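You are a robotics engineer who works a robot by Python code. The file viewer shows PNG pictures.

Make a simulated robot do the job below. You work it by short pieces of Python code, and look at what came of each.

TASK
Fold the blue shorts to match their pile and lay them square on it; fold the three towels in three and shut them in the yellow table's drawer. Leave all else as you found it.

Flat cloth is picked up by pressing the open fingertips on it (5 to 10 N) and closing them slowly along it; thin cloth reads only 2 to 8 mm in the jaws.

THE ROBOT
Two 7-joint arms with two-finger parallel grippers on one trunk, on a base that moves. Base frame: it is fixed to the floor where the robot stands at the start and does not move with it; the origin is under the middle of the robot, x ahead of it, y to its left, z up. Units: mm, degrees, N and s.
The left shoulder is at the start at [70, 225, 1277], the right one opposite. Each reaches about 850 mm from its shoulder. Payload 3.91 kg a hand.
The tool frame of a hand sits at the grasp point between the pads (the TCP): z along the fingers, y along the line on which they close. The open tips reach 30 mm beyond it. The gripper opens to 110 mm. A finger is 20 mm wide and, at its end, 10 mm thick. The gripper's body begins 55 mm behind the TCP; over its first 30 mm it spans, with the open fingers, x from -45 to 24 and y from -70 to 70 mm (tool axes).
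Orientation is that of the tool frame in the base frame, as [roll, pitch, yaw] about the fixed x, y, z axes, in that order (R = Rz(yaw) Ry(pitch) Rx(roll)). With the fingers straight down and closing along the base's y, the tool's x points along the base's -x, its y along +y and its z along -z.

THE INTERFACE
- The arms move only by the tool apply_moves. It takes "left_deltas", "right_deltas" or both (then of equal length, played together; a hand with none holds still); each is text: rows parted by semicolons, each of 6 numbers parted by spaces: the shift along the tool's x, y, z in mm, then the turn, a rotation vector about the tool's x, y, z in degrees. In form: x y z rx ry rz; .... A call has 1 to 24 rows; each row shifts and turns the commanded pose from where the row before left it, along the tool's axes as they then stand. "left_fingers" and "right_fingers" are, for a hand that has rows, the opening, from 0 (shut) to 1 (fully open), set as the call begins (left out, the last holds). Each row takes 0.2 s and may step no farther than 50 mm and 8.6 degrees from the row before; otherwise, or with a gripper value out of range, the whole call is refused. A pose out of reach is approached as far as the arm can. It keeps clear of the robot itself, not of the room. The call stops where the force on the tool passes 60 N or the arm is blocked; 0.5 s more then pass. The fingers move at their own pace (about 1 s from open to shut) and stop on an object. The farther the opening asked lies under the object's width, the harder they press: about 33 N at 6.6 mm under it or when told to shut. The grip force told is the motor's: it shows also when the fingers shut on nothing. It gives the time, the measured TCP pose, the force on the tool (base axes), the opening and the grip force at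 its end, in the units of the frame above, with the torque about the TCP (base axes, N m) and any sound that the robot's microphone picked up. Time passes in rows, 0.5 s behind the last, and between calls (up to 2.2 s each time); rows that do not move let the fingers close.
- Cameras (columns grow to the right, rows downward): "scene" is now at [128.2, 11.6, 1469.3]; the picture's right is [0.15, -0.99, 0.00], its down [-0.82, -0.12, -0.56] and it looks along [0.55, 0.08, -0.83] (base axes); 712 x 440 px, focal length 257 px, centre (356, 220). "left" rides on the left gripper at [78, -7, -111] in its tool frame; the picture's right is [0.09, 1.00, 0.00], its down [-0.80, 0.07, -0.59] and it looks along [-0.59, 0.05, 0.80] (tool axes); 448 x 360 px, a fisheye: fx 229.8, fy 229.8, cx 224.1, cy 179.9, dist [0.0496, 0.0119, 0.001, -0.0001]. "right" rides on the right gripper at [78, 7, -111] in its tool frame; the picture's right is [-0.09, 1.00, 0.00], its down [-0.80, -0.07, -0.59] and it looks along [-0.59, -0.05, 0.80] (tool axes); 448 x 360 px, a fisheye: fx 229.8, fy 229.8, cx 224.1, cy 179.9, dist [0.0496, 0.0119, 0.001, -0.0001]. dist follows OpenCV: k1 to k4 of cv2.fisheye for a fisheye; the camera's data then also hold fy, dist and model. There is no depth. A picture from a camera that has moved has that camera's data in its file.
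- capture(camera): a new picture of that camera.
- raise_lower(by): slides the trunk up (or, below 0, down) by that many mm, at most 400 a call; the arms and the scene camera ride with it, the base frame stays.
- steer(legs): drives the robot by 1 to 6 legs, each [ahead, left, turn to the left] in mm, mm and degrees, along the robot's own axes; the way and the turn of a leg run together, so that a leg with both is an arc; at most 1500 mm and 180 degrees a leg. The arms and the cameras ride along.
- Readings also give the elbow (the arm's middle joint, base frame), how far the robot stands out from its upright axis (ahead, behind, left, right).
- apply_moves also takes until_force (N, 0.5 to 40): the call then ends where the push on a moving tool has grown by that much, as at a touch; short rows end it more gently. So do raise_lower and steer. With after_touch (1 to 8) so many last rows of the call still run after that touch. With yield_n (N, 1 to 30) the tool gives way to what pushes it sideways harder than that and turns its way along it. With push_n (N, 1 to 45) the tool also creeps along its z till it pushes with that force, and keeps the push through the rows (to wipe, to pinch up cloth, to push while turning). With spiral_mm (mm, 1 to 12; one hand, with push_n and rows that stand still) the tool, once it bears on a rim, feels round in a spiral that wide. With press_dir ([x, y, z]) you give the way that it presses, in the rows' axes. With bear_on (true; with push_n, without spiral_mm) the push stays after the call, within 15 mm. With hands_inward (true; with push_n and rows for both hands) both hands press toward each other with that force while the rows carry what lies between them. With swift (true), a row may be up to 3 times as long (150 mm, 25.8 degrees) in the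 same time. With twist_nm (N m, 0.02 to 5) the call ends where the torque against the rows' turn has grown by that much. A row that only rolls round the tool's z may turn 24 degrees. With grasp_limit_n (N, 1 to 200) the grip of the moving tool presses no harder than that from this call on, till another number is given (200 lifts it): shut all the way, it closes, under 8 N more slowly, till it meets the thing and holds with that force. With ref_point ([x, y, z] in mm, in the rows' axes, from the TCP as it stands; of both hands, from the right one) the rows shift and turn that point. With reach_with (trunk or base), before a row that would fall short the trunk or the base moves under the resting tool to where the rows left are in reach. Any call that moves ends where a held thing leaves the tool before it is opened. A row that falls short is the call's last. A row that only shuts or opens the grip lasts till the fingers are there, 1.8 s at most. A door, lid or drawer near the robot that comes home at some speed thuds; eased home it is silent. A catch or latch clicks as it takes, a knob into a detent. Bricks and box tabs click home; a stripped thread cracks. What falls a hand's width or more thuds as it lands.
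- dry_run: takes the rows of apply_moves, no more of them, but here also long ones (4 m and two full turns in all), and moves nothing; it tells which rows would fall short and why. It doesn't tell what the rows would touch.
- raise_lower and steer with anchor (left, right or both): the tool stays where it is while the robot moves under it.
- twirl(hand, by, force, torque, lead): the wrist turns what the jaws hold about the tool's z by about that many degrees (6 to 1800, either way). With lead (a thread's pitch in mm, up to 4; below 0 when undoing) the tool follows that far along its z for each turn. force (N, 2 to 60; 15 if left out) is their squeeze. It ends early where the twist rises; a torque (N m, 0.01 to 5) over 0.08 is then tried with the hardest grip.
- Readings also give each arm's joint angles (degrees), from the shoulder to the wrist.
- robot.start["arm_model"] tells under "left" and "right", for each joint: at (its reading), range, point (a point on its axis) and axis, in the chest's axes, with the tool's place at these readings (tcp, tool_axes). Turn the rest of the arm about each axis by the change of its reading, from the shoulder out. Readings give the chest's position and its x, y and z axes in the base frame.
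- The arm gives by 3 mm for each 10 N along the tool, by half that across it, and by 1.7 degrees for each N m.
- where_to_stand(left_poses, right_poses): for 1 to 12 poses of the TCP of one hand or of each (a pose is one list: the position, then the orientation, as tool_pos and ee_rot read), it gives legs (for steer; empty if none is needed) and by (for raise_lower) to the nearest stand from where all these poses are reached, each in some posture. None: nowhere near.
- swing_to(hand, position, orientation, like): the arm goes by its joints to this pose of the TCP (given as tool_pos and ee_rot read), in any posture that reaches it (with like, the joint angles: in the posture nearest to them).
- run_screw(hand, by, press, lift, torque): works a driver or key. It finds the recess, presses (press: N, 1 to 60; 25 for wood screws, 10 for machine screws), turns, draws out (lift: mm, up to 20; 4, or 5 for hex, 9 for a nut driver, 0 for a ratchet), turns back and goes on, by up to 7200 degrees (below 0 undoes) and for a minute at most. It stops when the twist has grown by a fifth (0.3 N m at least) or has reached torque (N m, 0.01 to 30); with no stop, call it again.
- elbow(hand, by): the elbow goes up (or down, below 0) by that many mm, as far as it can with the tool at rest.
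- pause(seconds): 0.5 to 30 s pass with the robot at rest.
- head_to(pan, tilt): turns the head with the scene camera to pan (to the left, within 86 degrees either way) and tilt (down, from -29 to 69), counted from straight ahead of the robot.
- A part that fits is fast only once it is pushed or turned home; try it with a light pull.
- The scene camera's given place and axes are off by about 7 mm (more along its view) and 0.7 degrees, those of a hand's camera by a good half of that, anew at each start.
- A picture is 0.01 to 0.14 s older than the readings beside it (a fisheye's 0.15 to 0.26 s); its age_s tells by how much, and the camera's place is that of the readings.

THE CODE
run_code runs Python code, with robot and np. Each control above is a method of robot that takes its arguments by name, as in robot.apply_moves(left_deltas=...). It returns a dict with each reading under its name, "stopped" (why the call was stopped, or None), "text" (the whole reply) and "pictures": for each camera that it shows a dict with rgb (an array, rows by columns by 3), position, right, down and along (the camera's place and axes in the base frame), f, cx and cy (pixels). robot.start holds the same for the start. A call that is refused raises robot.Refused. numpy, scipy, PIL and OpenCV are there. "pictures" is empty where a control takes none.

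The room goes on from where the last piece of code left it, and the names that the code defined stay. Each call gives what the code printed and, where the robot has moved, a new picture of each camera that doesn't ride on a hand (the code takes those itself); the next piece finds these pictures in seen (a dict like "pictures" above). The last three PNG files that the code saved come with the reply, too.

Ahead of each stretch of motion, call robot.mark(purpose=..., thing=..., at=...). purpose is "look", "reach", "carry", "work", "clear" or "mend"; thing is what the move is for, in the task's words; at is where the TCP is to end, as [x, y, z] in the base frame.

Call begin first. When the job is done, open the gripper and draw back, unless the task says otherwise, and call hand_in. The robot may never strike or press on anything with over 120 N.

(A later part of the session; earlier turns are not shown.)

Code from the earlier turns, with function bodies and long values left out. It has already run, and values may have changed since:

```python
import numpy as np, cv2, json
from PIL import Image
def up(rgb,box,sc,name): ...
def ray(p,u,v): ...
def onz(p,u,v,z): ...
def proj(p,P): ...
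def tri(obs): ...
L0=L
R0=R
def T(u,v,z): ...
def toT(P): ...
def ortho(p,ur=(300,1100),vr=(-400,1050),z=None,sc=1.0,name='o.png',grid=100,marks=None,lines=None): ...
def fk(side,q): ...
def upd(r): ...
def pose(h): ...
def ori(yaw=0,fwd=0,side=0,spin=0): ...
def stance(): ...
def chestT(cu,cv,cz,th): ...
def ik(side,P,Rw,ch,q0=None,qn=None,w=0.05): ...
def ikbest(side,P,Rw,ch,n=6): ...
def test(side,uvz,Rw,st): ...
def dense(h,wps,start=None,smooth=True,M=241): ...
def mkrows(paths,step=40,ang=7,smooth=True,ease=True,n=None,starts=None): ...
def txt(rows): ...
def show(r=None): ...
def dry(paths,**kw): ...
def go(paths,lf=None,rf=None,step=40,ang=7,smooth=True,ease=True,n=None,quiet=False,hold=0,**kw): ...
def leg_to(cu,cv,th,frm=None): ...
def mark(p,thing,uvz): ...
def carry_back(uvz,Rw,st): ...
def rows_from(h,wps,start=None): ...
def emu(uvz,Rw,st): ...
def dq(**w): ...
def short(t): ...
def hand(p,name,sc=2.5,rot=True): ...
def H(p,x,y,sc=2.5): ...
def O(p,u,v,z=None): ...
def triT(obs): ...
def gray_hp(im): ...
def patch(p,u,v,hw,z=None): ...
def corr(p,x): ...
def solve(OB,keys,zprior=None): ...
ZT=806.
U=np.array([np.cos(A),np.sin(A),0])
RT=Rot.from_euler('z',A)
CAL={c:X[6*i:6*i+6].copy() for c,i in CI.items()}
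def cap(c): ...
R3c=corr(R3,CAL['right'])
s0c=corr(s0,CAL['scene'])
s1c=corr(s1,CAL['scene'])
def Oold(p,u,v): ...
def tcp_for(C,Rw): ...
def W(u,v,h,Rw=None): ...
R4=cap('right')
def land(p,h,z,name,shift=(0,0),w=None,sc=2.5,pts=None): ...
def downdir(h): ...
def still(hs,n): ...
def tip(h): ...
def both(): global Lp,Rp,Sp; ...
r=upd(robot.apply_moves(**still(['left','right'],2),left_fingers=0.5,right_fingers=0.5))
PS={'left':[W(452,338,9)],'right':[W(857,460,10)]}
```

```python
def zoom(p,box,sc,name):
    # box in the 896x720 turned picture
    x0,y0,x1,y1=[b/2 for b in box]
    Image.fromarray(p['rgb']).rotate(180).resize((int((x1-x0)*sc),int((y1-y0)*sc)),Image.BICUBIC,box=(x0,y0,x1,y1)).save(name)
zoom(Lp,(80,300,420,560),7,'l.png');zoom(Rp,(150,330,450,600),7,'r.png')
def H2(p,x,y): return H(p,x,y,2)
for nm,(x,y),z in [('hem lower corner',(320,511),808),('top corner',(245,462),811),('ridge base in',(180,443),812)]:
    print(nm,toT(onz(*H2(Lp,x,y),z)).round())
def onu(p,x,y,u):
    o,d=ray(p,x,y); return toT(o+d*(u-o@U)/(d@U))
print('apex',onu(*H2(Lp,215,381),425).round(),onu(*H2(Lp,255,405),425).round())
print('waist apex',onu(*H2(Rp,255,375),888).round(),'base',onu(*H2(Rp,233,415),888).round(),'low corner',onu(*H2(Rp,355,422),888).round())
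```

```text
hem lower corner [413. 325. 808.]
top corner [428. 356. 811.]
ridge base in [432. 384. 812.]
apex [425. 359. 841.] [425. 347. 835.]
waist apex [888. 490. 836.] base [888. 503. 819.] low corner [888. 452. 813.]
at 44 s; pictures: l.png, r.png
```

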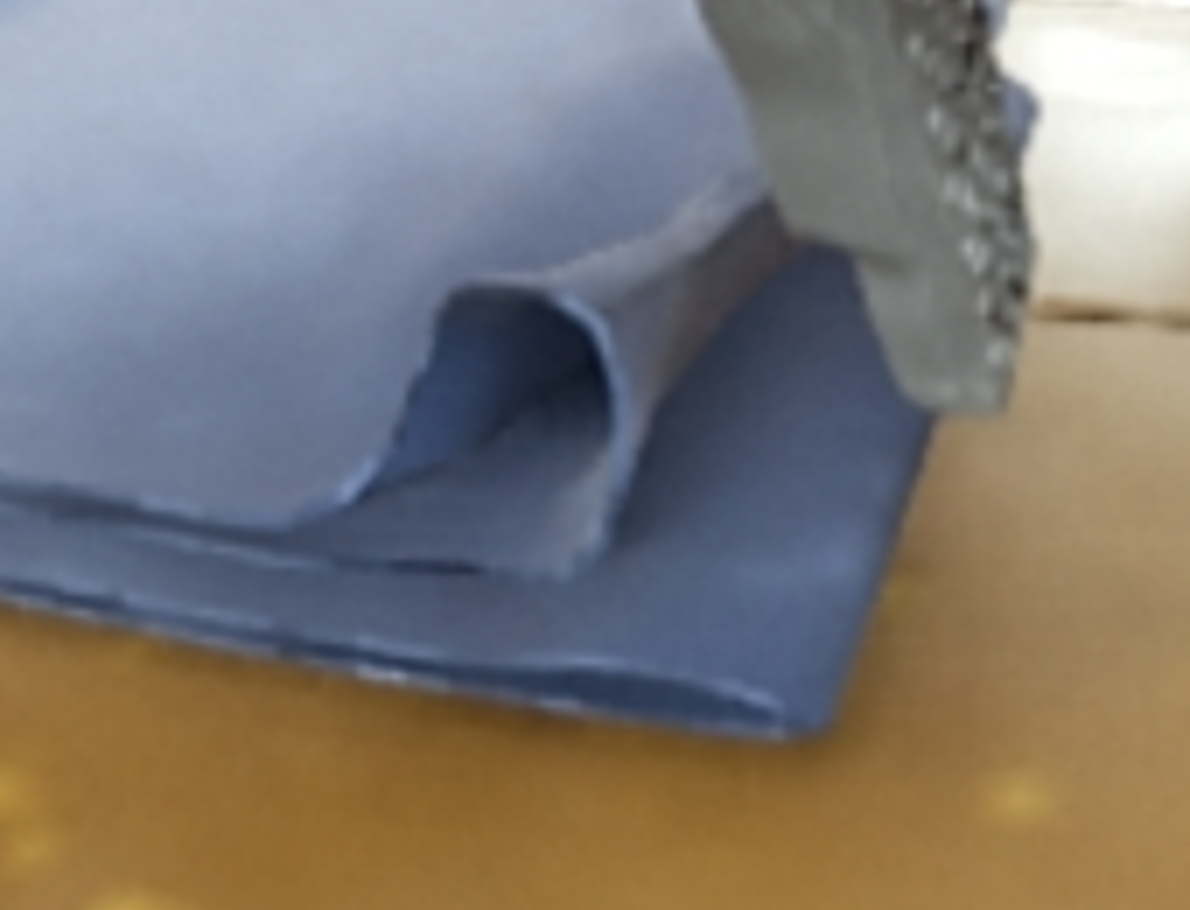

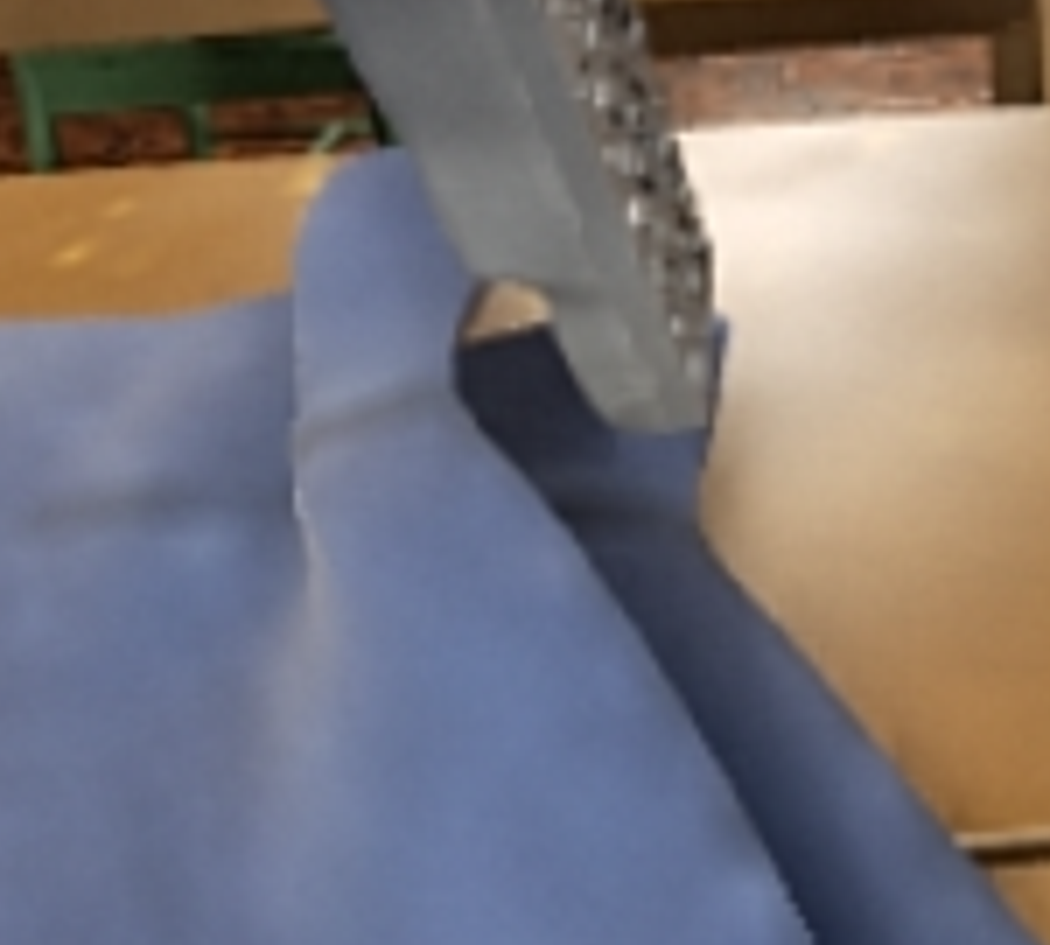

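```python
mark('work','blue shorts',W(432,350,0)[0])
PP={'left':[W(445,310,45),W(432,372,48),W(432,362,22),W(432,350,1)],'right':[W(862,435,45),W(870,500,45),W(870,488,20),W(870,474,1)]}
d=dry(PP,step=22)
go(PP,step=22,lf=0.1,rf=0.1)
r=upd(robot.apply_moves(**still(['left','right'],3),push_n=5,press_dir=downdir('left')));show(r);print(tip('left'),tip('right'))
both()
```

```text
dry 9 every row is in reach
left [423.9 350.7 836.8] z [ 0.53 -0.   -0.85] y [-0.  1. -0.] F [2.2 0.5 0.3] w 11.5 g 0.1 q [17, 15, -93, 103, 41, -70, 26] el [ 124.  635. 1016.]
right [863.5 475.4 838.5] z [ 0.53  0.01 -0.85] y [-0.    1.    0.01] F [ 0.2 -0.   1.4] w 10.6 g 0.1 q [52, 7, -45, 30, -16, -51, 75] el [ 514.  243. 1126.]
chest [ 123.5  315.1 1298.2] th 28.1 t 46.6
left joints allow a turn about the tool's z of: [300.0, -130.0] | right joints allow a turn about the tool's z of: [180.0, -290.0]
left [424.1 350.7 834. ] z [ 0.53 -0.   -0.85] y [-0.    1.   -0.01] F [0.7 0.9 4.7] w 11.5 g 0.1 q [16, 15, -92, 103, 40, -69, 26] el [ 122.  633. 1015.]
right [863.  475.1 837.4] z [ 0.53  0.01 -0.85] y [-0.    1.    0.01] F [ 0.4 -0.5  3.5] w 10.6 g 0.1 q [52, 7, -45, 30, -16, -50, 75] el [ 514.  244. 1127.]
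chest [ 122.4  315.3 1298.3] th 28.1 t 47.5
left joints allow a turn about the tool's z of: [290.0, -130.0] | right joints allow a turn about the tool's z of: [180.0, -280.0]
[431.68419684 350.55466052 803.29923946] [870.49781387 475.25171166 806.67297588]
at 47 s; pictures: scene, h.png
```

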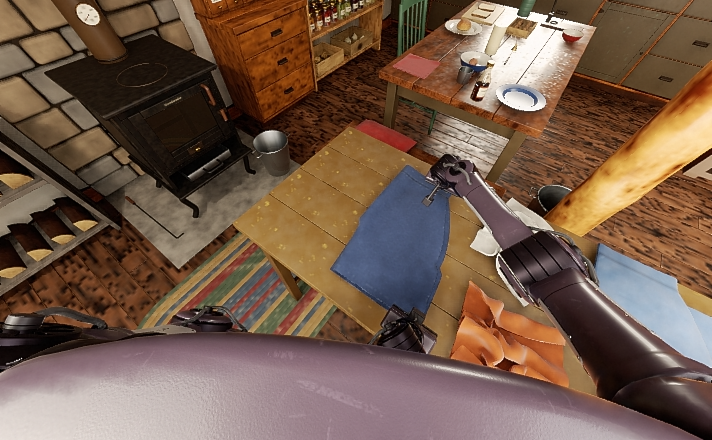

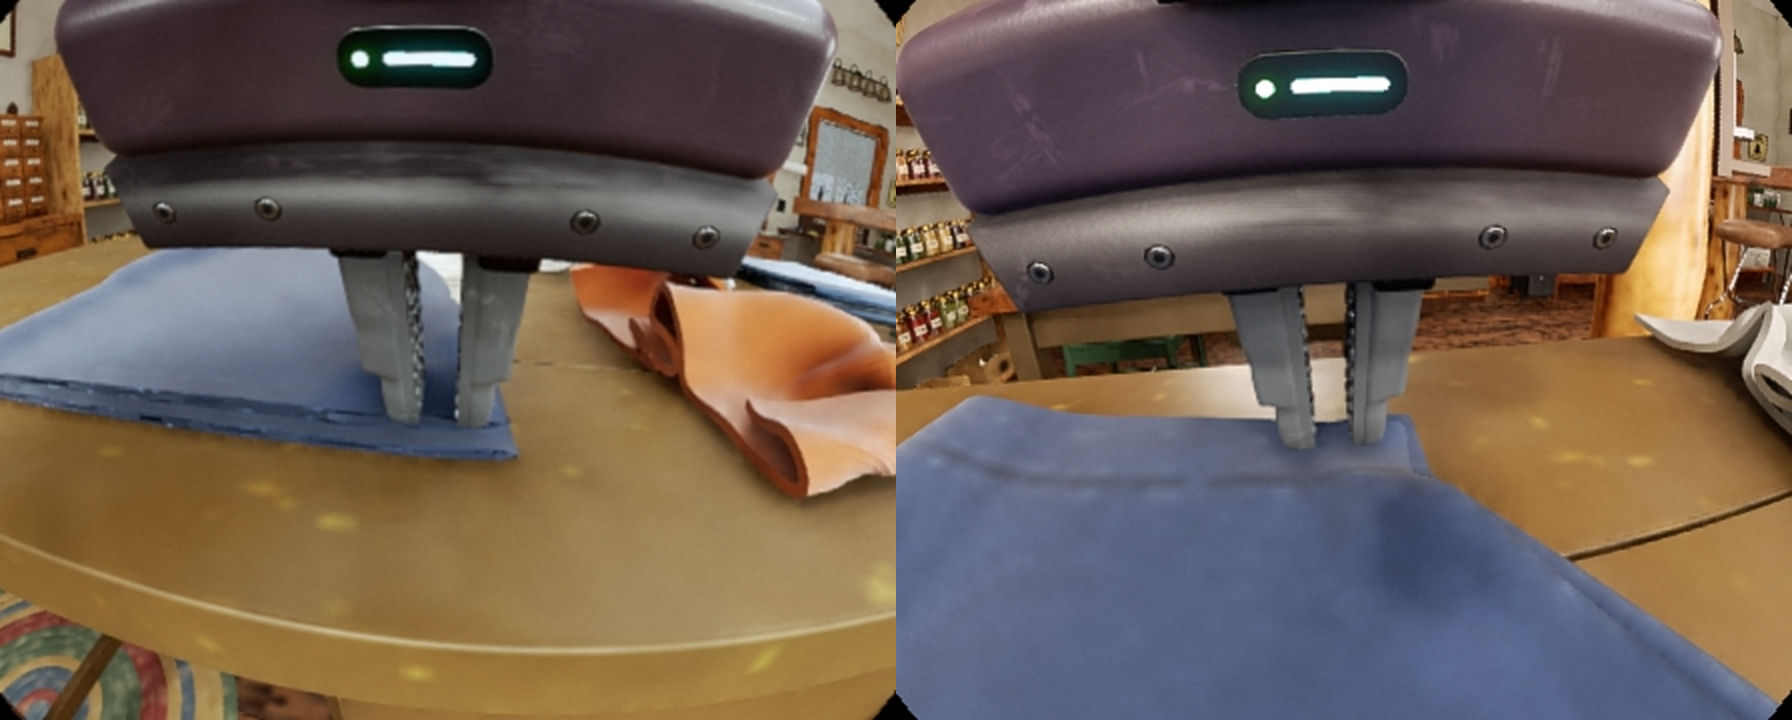

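```python
def OL(f=0,yaw=0,side=0): return ori(spin=-90,fwd=f,yaw=yaw,side=side)
def OR(f=0,yaw=0,side=0): return ori(spin=90,fwd=f,yaw=yaw,side=side)
def Wt(u,v,z,Rw):
    m=RT.inv()*Rw; return (tuple(np.array([u,v,z],float)-30*m.apply([0,0,1])),Rw)
PB={'left':[W(440,360,40),(( 530,490,905),ori(spin=-45,fwd=18)),Wt(617,610,ZT+30,OL())],
    'right':[W(865,472,40),((745,430,905),ori(spin=45,fwd=18)),Wt(617,399,ZT+30,OR())]}
d=dry(PB)
c,th=stance()
here=(c[0],c[1],c[2],th); hi=(c[0],c[1],1430,th); pile=(122,-120,1430,0); pile2=(122,-120,1330,0)
wl=[(T(*w[0]),w[1]) for w in PB['left']]+[emu(*Wt(617,610,ZT,OL()),here),emu(*Wt(617,610,ZT+170,OL(20)),here),emu(*Wt(617,610,ZT+330,OL(35)),hi),emu(*Wt(760,-22,1170,OL(45)),pile),emu(*Wt(950,-22,1115,OL(50)),pile),emu(*Wt(830,-22,980,OL(50)),pile),emu(*Wt(703,-22,845,OL(50)),pile)]
wr=[(T(*w[0]),w[1]) for w in PB['right']]+[emu(*Wt(617,399,ZT,OR()),here),emu(*Wt(617,399,ZT+170,OR(20)),here),emu(*Wt(617,399,ZT+330,OR(35)),hi),emu(*Wt(760,-233,1170,OR(45)),pile),emu(*Wt(950,-233,1115,OR(50)),pile),emu(*Wt(830,-233,980,OR(50)),pile),emu(*Wt(703,-233,845,OR(50)),pile)]
print(short(dq(left=wl,right=wr)['text']))
# pillar, front right leg
print('pillar',triT([(s0c,360,110),H(R3c,940,470)]),triT([(s0c,360,110),H(R4,1085,350)]))
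L0c=corr(L0,CAL['left']);R0c=corr(R0,CAL['right'])
print('FR leg',toT(onz(s0c,1215/3,100+703/3,0)).round(),toT(onz(s1c,400,336,0)).round(),toT(onz(s1c,408,339,0)).round(),toT(onz(L0c,226/2,186/2,0)).round(),toT(onz(L0c,222/2,167/2,0)).round(),toT(onz(R0c,360/2,170/2,0)).round())
```

```text
dry 16 every row is in reach
every row is in reach
pillar (array([1280.7,  -13.9,  736.1]), [17.2, 17.2]) (array([1283.4,   -6.9,  760.6]), [40.1, 40.1])
FR leg [ 380. -276.    0.] [ 392. -268.    0.] [ 377. -313.    0.] [ 431. -281.    0.] [ 390. -280.    0.] [ 394. -276.    0.]
at 47 s; pictures: scene
```

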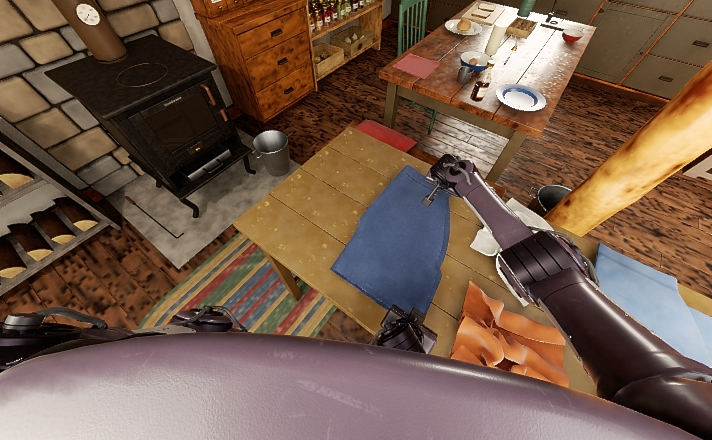

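```python
mark('reach','blue shorts',Wt(617,610,ZT+2,OL())[0])
go(PB,lf=68/110,rf=68/110)
both()
ortho(Sp,ur=(330,1000),vr=(200,800),z=812,sc=1.5,grid=50,name='o.png',marks=[(617,610),(617,399)]);
land(Lp,'left',812,'l.png',sc=2);land(Rp,'right',812,'r.png',sc=2)
im=Image.new('RGB',(1792,720));im.paste(Image.open('l.png'),(0,0));im.paste(Image.open('r.png'),(896,0));im.save('h.png')
import os;os.remove('l.png');os.remove('r.png')
```

```text
left [617.9 608.5 863.1] z [-0.01  0.01 -1.  ] y [ 1.    0.   -0.01] F [0.9 1.  0. ] w 67.6 g 0.0 q [80, -4, -115, 40, -67, 11, 21] el [ 351.  647. 1238.]
right [615.7 399.4 864.5] z [-0.   -0.01 -1.  ] y [-1. -0.  0.] F [-0.1  0.5  0. ] w 67.6 g 0.0 q [7, -5, -2, 94, -25, -102, -36] el [ 323.  199. 1004.]
chest [ 124.3  315.6 1297.9] th 28.1 t 54.4
left joints allow a turn about the tool's z of: [220.0, -260.0] | right joints allow a turn about the tool's z of: [10.0, -60.0]
at 54 s; pictures: scene, o.png, h.png
```

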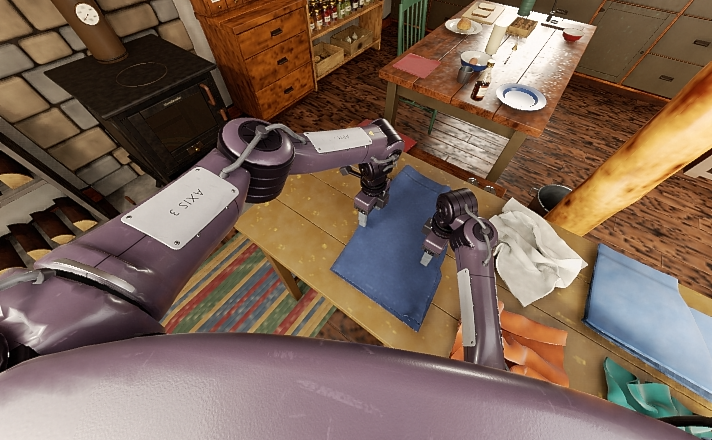

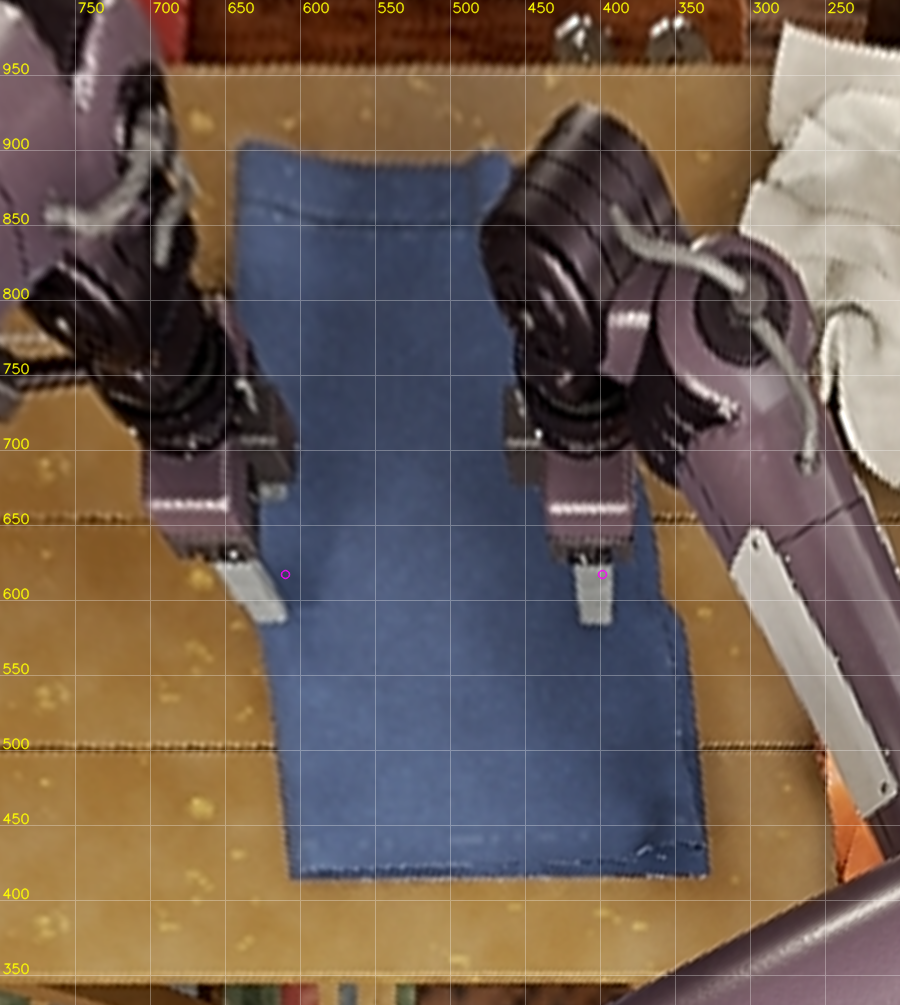

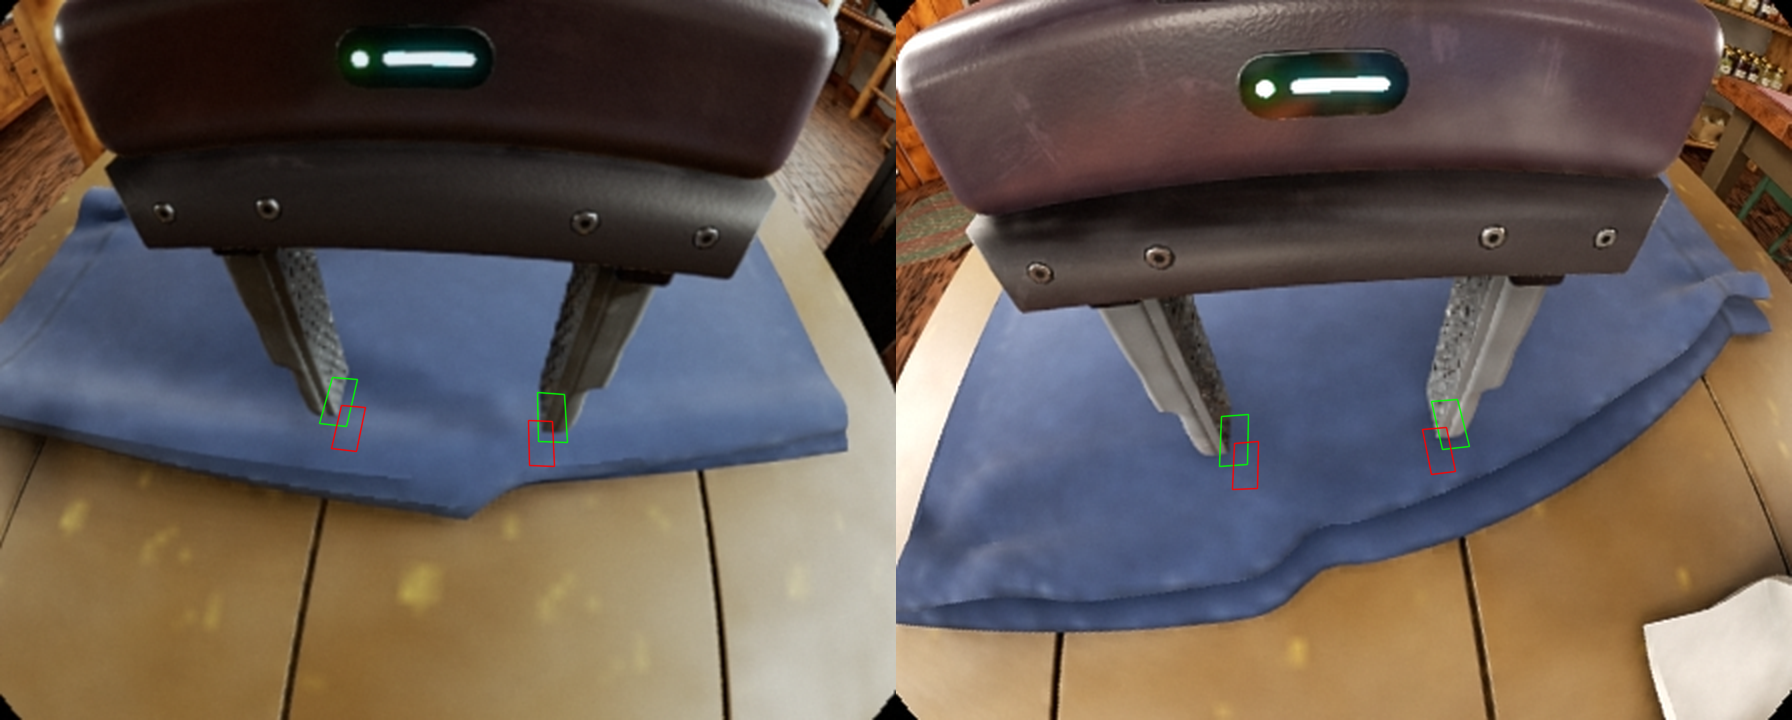

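```python
go({'left':[Wt(617,607,ZT+5,OL())],'right':[Wt(617,397,ZT+5,OR())]},step=12,quiet=True)
r=upd(robot.apply_moves(**still(['left','right'],4),push_n=8));show(r);print(tip('left'),tip('right'))
mark('work','blue shorts',Wt(617,607,ZT,OL())[0])
r=upd(robot.apply_moves(**still(['left','right'],3),left_fingers=0,right_fingers=0,push_n=8,grasp_limit_n=7.9));show(r);print(tip('left'),tip('right'))
both()
```

```text
left [617.6 607.4 834.4] z [ 0. -0. -1.] y [ 1. -0.  0.] F [-1.1 -0.4  8.9] w 67.4 g 0.0 q [76, -7, -117, 33, -64, 12, 18] el [ 352.  630. 1218.]
right [616.9 396.8 835.3] z [ 0.01  0.   -1.  ] y [-1.   -0.   -0.01] F [ 0.8 -0.5  6.5] w 67.6 g 0.1 q [6, -3, -3, 90, -24, -97, -35] el [ 326.  188. 1003.]
chest [ 122.6  314.6 1298.2] th 28.1 t 56.6
left joints allow a turn about the tool's z of: [210.0, -260.0] | right joints allow a turn about the tool's z of: [20.0, -180.0]
[617.64638468 607.35308635 804.40009139] [617.09054325 396.92160308 805.30091384]
left [617.9 607.6 835.1] z [ 0.01 -0.01 -1.  ] y [ 1.   -0.    0.01] F [ 1.2 -1.2  9.1] w 13.1 g 6.3 q [76, -7, -116, 34, -64, 12, 19] el [ 352.  633. 1218.]
right [617.7 397.1 836.3] z [ 0.01  0.01 -1.  ] y [-1.   -0.   -0.01] F [0.1 0.5 8.7] w 16.6 g 5.1 q [6, -3, -2, 90, -24, -97, -35] el [ 325.  188. 1003.]
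chest [ 122.4  314.7 1298. ] th 28.1 t 61.7
left joints allow a turn about the tool's z of: [210.0, -260.0] | right joints allow a turn about the tool's z of: [20.0, -180.0]
[618.12752732 607.40653189 805.1011423 ] [617.98907616 397.31599078 806.30187336]
at 62 s; pictures: scene, h.png
```

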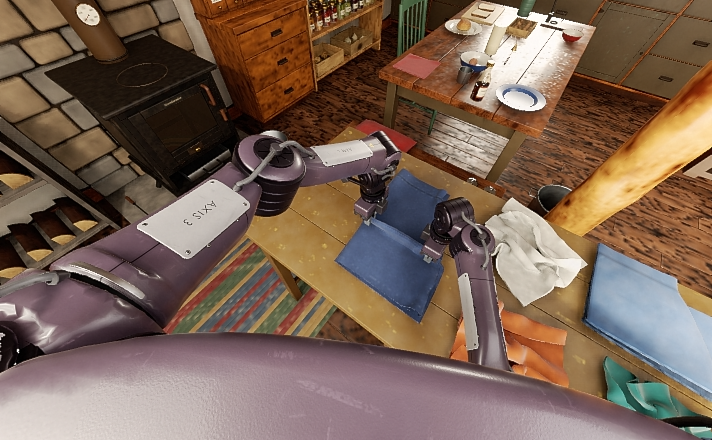

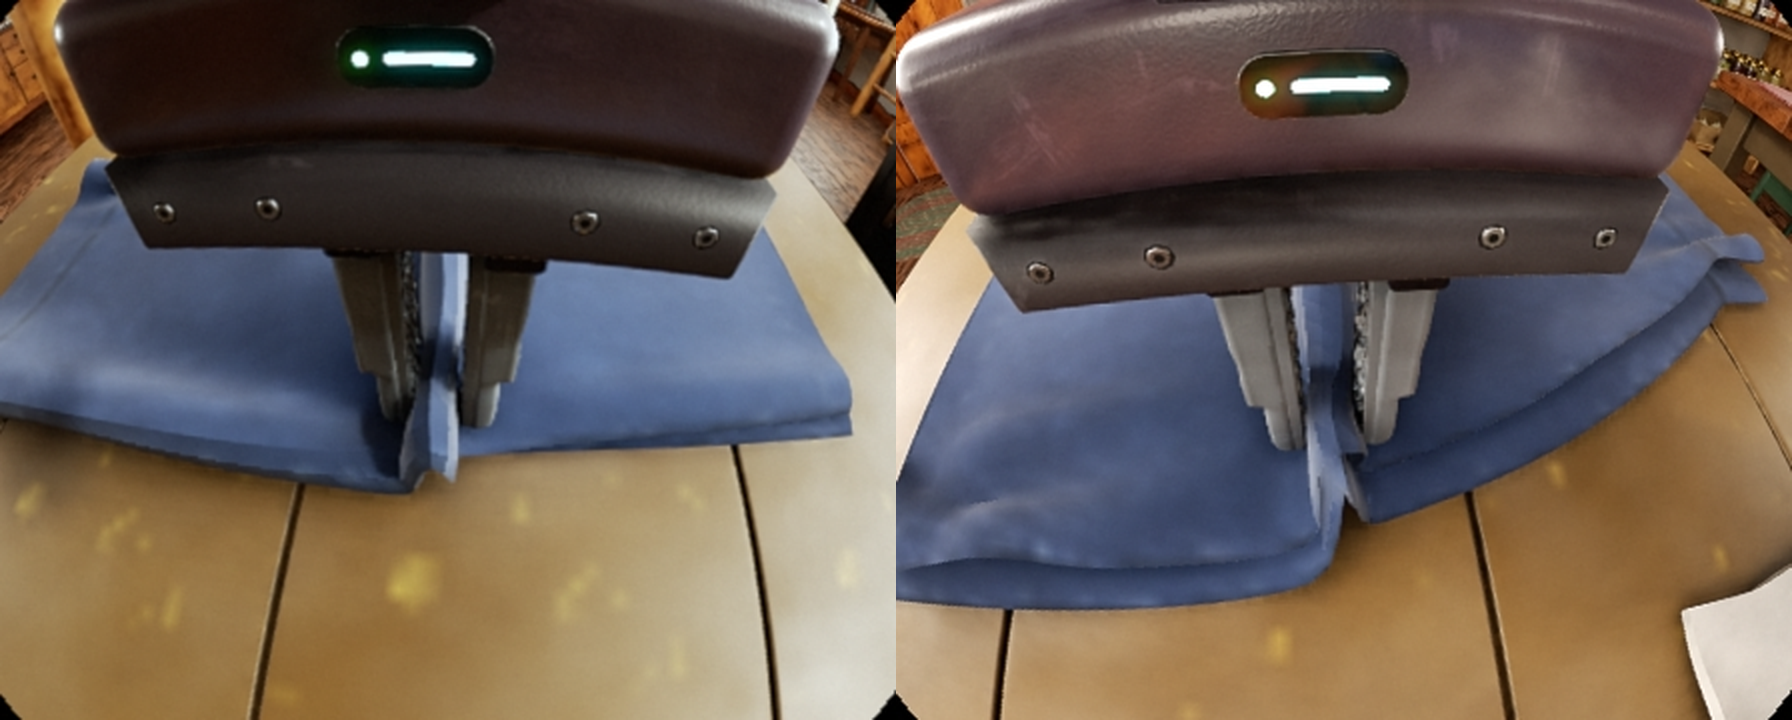

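```python
show()
r=upd(robot.apply_moves(**still(['left','right'],2),left_fingers=0,right_fingers=0,grasp_limit_n=20));show(r);print(tip('left'),tip('right'))
both()
ortho(Sp,ur=(330,1000),vr=(200,800),z=812,sc=1.5,grid=50,name='o.png');
```

```text
left [617.9 607.6 835.1] z [ 0.01 -0.01 -1.  ] y [ 1.   -0.    0.01] F [ 1.2 -1.2  9.1] w 13.1 g 6.3 q [76, -7, -116, 34, -64, 12, 19] el [ 352.  633. 1218.]
right [617.7 397.1 836.3] z [ 0.01  0.01 -1.  ] y [-1.   -0.   -0.01] F [0.1 0.5 8.7] w 16.6 g 5.1 q [6, -3, -2, 90, -24, -97, -35] el [ 325.  188. 1003.]
chest [ 122.4  314.7 1298. ] th 28.1 t 61.7
left [618.3 607.5 835.6] z [ 0.01 -0.   -1.  ] y [1.   0.   0.01] F [3.1 0.4 9.2] w 9.9 g 19.1 q [76, -7, -116, 34, -64, 12, 19] el [ 351.  632. 1218.]
right [618.2 397.5 837.4] z [ 0.01  0.   -1.  ] y [-1.    0.01 -0.01] F [ 1.6 -0.7 10.5] w 9.4 g 19.4 q [7, -3, -2, 90, -24, -97, -35] el [ 326.  189. 1003.]
chest [ 122.6  314.8 1298. ] th 28.1 t 62.8
left joints allow a turn about the tool's z of: [210.0, -260.0] | right joints allow a turn about the tool's z of: [20.0, -180.0]
[618.47183658 607.40583997 805.600594  ] [618.40065439 397.65192592 807.40091384]
at 63 s; pictures: scene, h.png, o.png
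```

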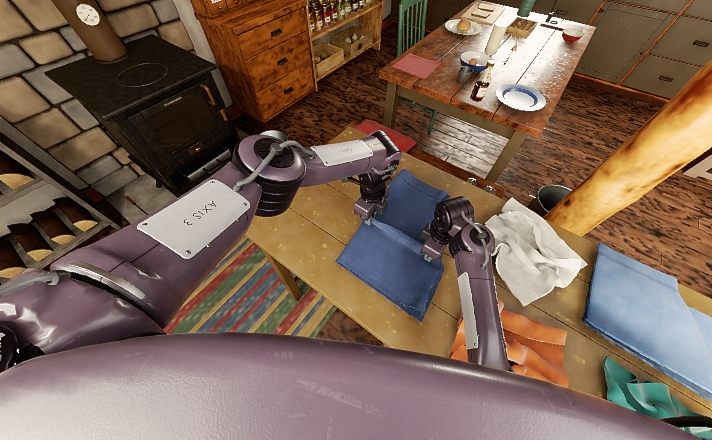

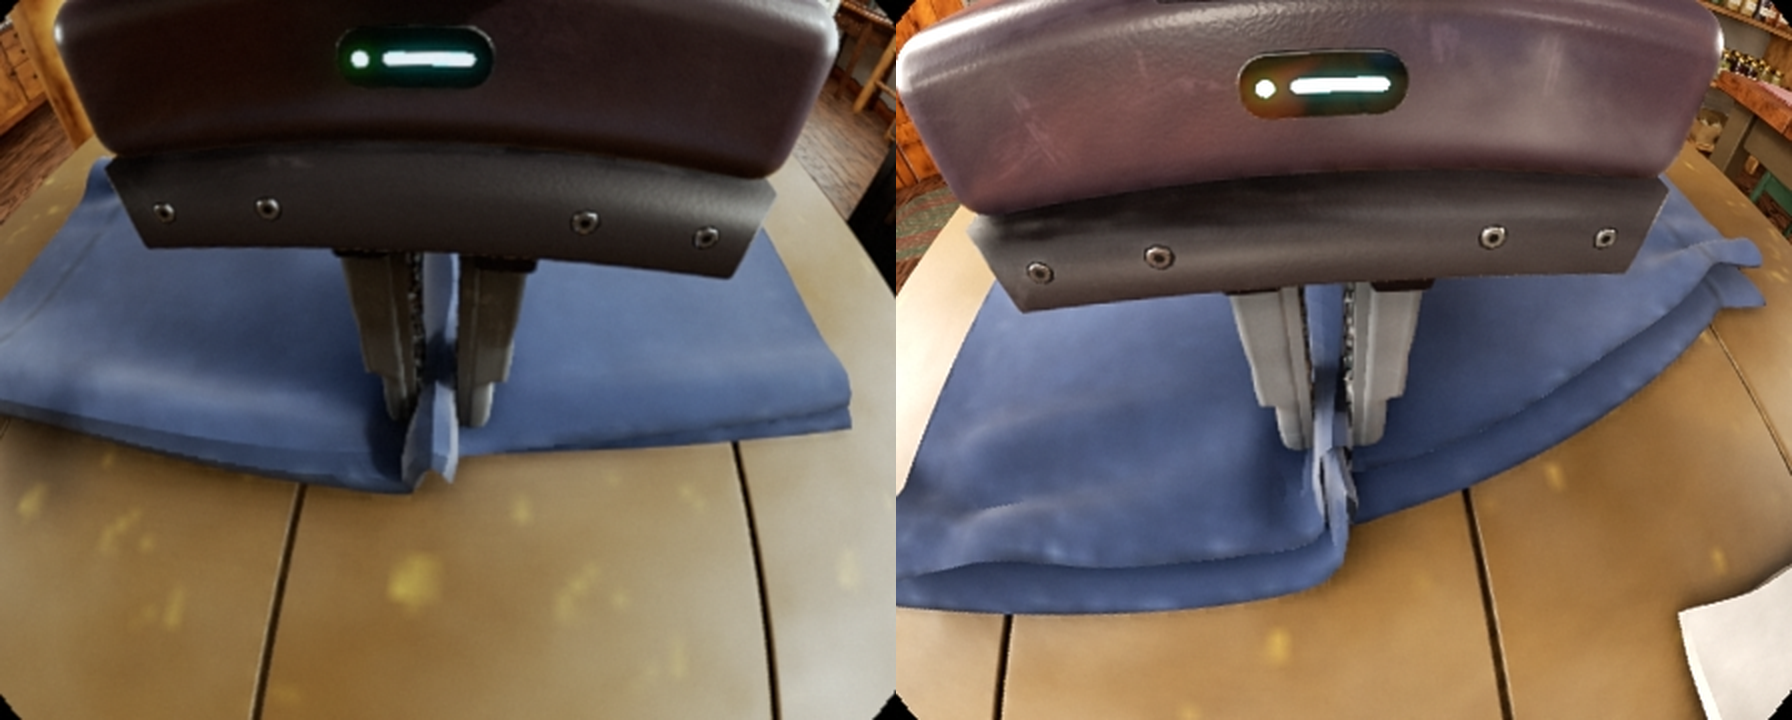

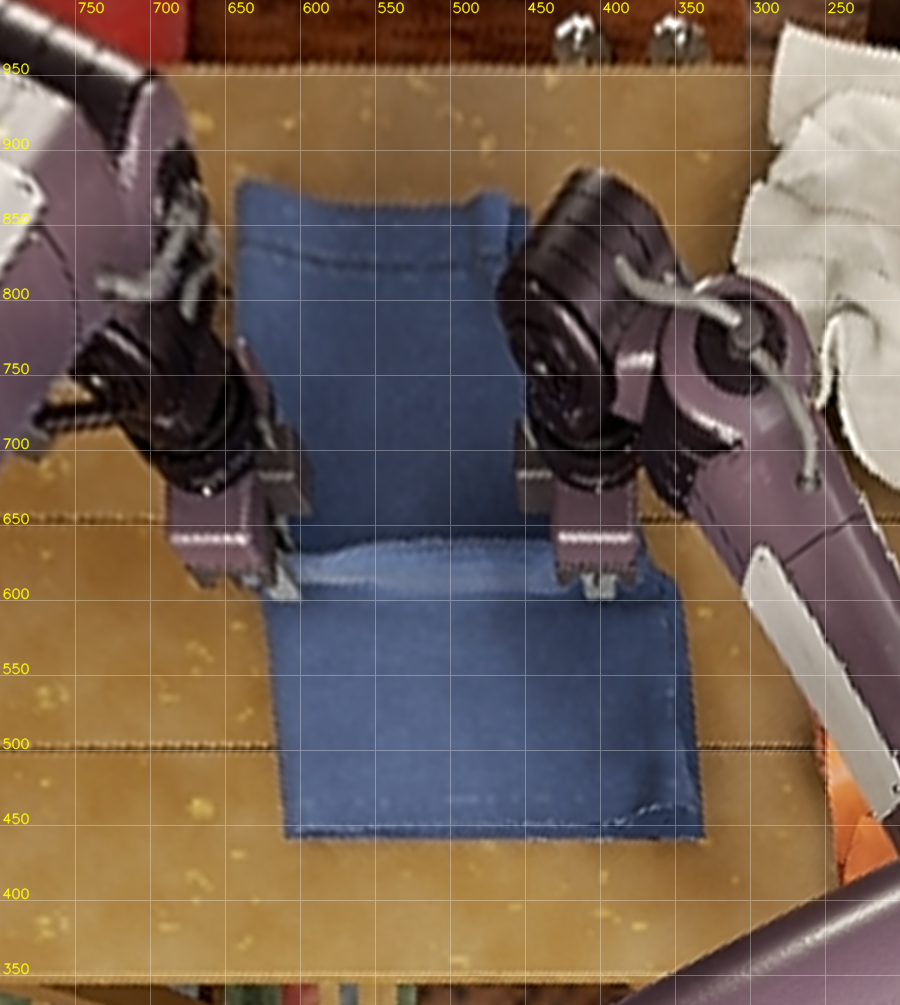

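```python
mark('carry','blue shorts',Wt(703,-25,845,OL(50))[0])
r=upd(robot.raise_lower(by=130));show(r)
both()
SP=(118,-118,0)
def cb(w,st): return carry_back(w[0],w[1],st)
PL={'left':[Wt(625,607,1020,OL(15)),Wt(650,625,1095,OL(30)),cb(Wt(925,-25,1150,OL(48)),SP)],
    'right':[Wt(625,397,1020,OR(15)),Wt(655,415,1095,OR(30)),cb(Wt(925,-235,1150,OR(48)),SP)]}
d=dry(PL,step=30)
```

```text
left [618.4 607.2 960.5] z [ 0.   -0.01 -1.  ] y [ 1.  0. -0.] F [ 2.7  0.4 -1.2] w 8.5 g 19.0 q [76, -7, -117, 33, -63, 12, 19] el [ 351.  630. 1346.]
right [617.7 396.5 962. ] z [-0.  0. -1.] y [-1.  0.  0.] F [-1.   1.3 -0.6] w 8.3 g 20.8 q [6, -3, -2, 90, -24, -97, -35] el [ 325.  187. 1133.]
chest [ 125.5  315.8 1428.3] th 28.1 t 65.0
dry 17 every row is in reach
at 66 s; pictures: scene, h.png
```

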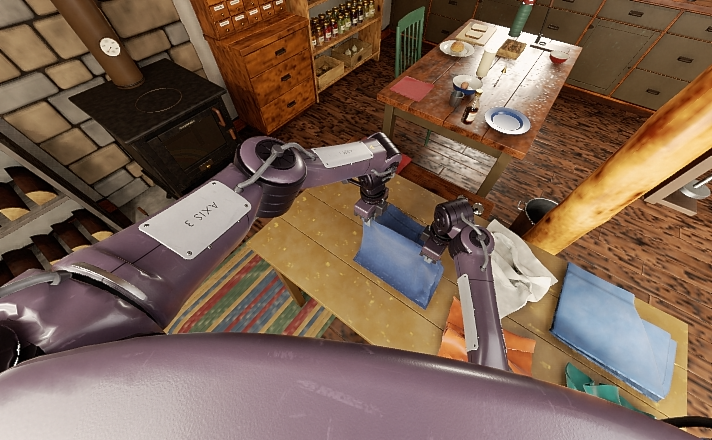

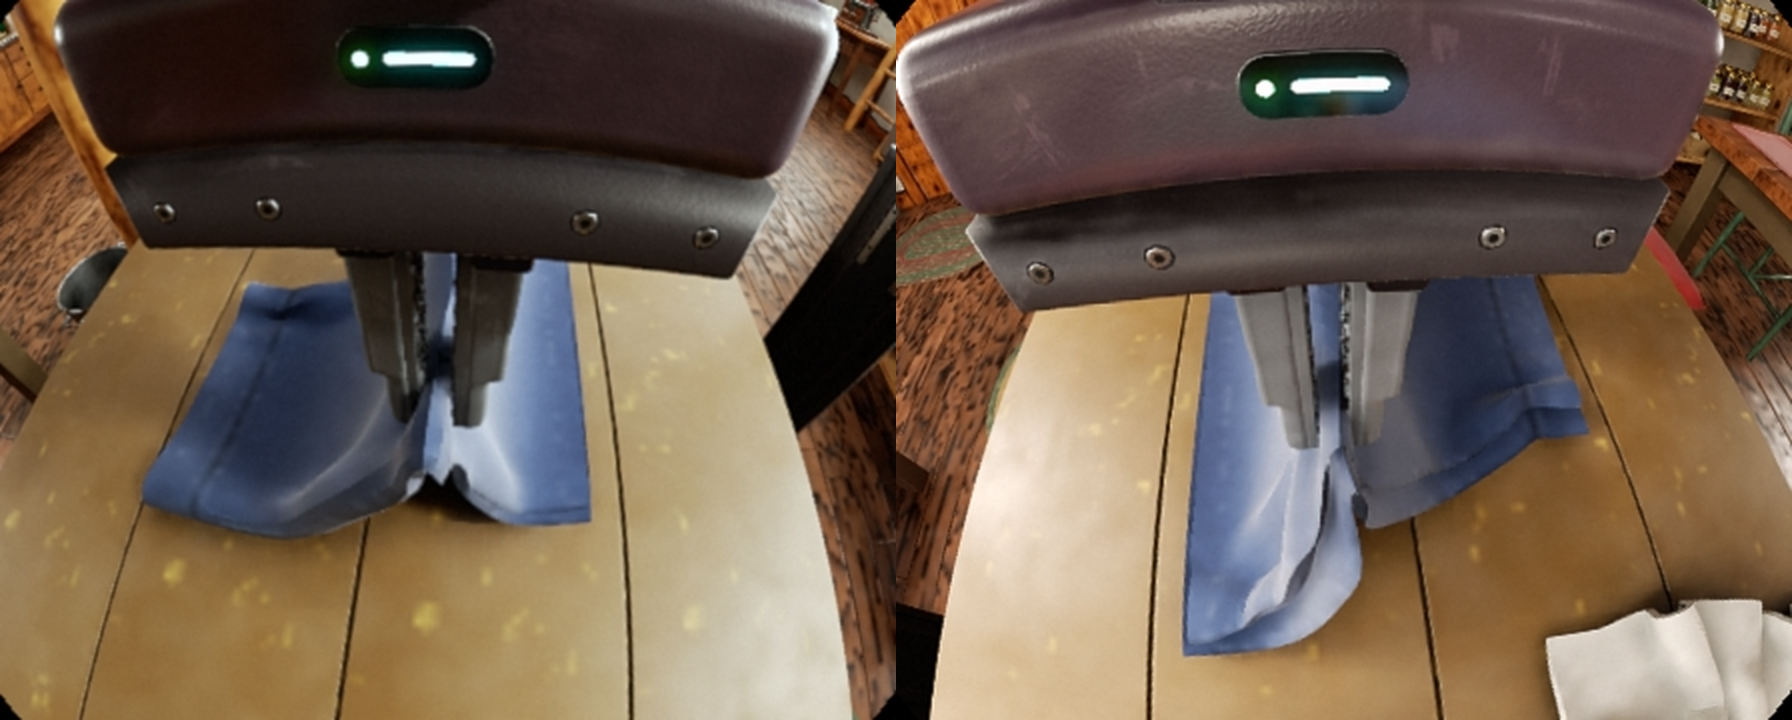

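```python
go(PL,step=30)
both()
```

```text
left [ 772.7  766.5 1172.6] z [ 0.66  0.35 -0.67] y [0.59 0.31 0.75] F [ 1.2 -0.3 -2.3] w 7.8 g 18.3 q [88, 13, -102, 51, -39, -23, 33] el [ 314.  727. 1414.]
right [ 870.5  583.3 1171.8] z [ 0.66  0.35 -0.67] y [-0.59 -0.32 -0.74] F [-0.5 -0.4 -2.5] w 8.1 g 19.7 q [50, 6, -28, 59, -10, -57, -54] el [ 508.  243. 1249.]
chest [ 126.7  317.5 1428.6] th 28.1 t 71.9
left joints allow a turn about the tool's z of: [240.0, -270.0] | right joints allow a turn about the tool's z of: [100.0, -240.0]
at 72 s; pictures: scene, h.png
```

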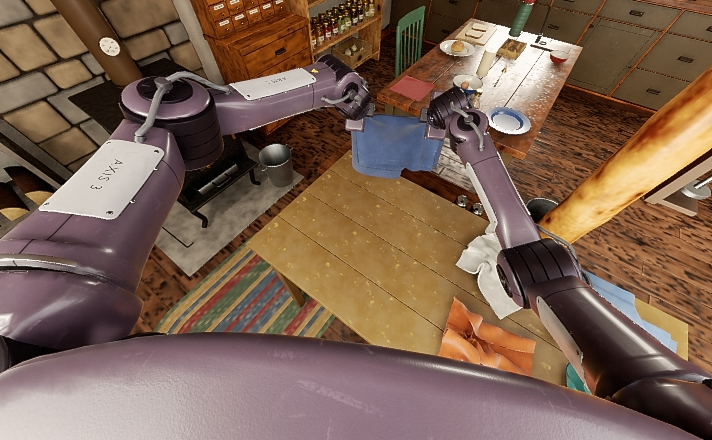

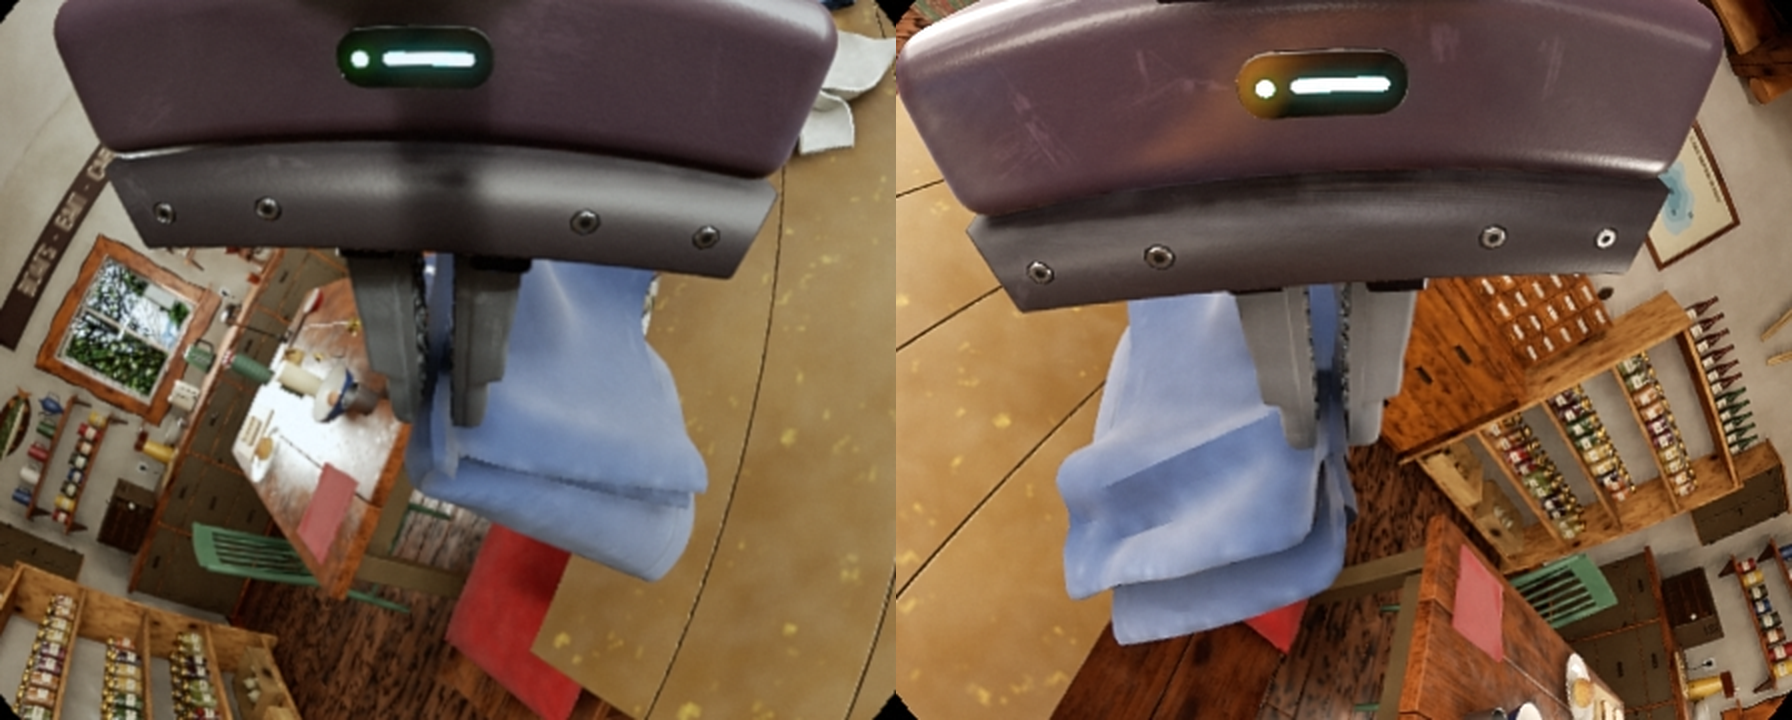

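```python
r=upd(robot.steer(legs=[leg_to(*SP)]));show(r)
both()
up(Sp['rgb'],(250,60,530,300),5,'a.png')
```

```text
left [ 901.2  -29.9 1171.5] z [ 0.75 -0.   -0.67] y [0.67 0.   0.75] F [ 0.4 -0.4 -2.6] w 7.8 g 18.9 q [88, 13, -102, 51, -39, -23, 33] el [ 477.  149. 1414.]
right [ 901.3 -238.4 1171.7] z [ 0.75 -0.   -0.67] y [-0.67 -0.01 -0.75] F [ 0.1 -0.7 -2.9] w 8.1 g 20.2 q [50, 6, -28, 59, -10, -57, -54] el [ 420. -371. 1248.]
chest [ 120.2 -121.3 1428.5] th -0.0 t 77.2
at 77 s; pictures: scene, h.png, a.png
```

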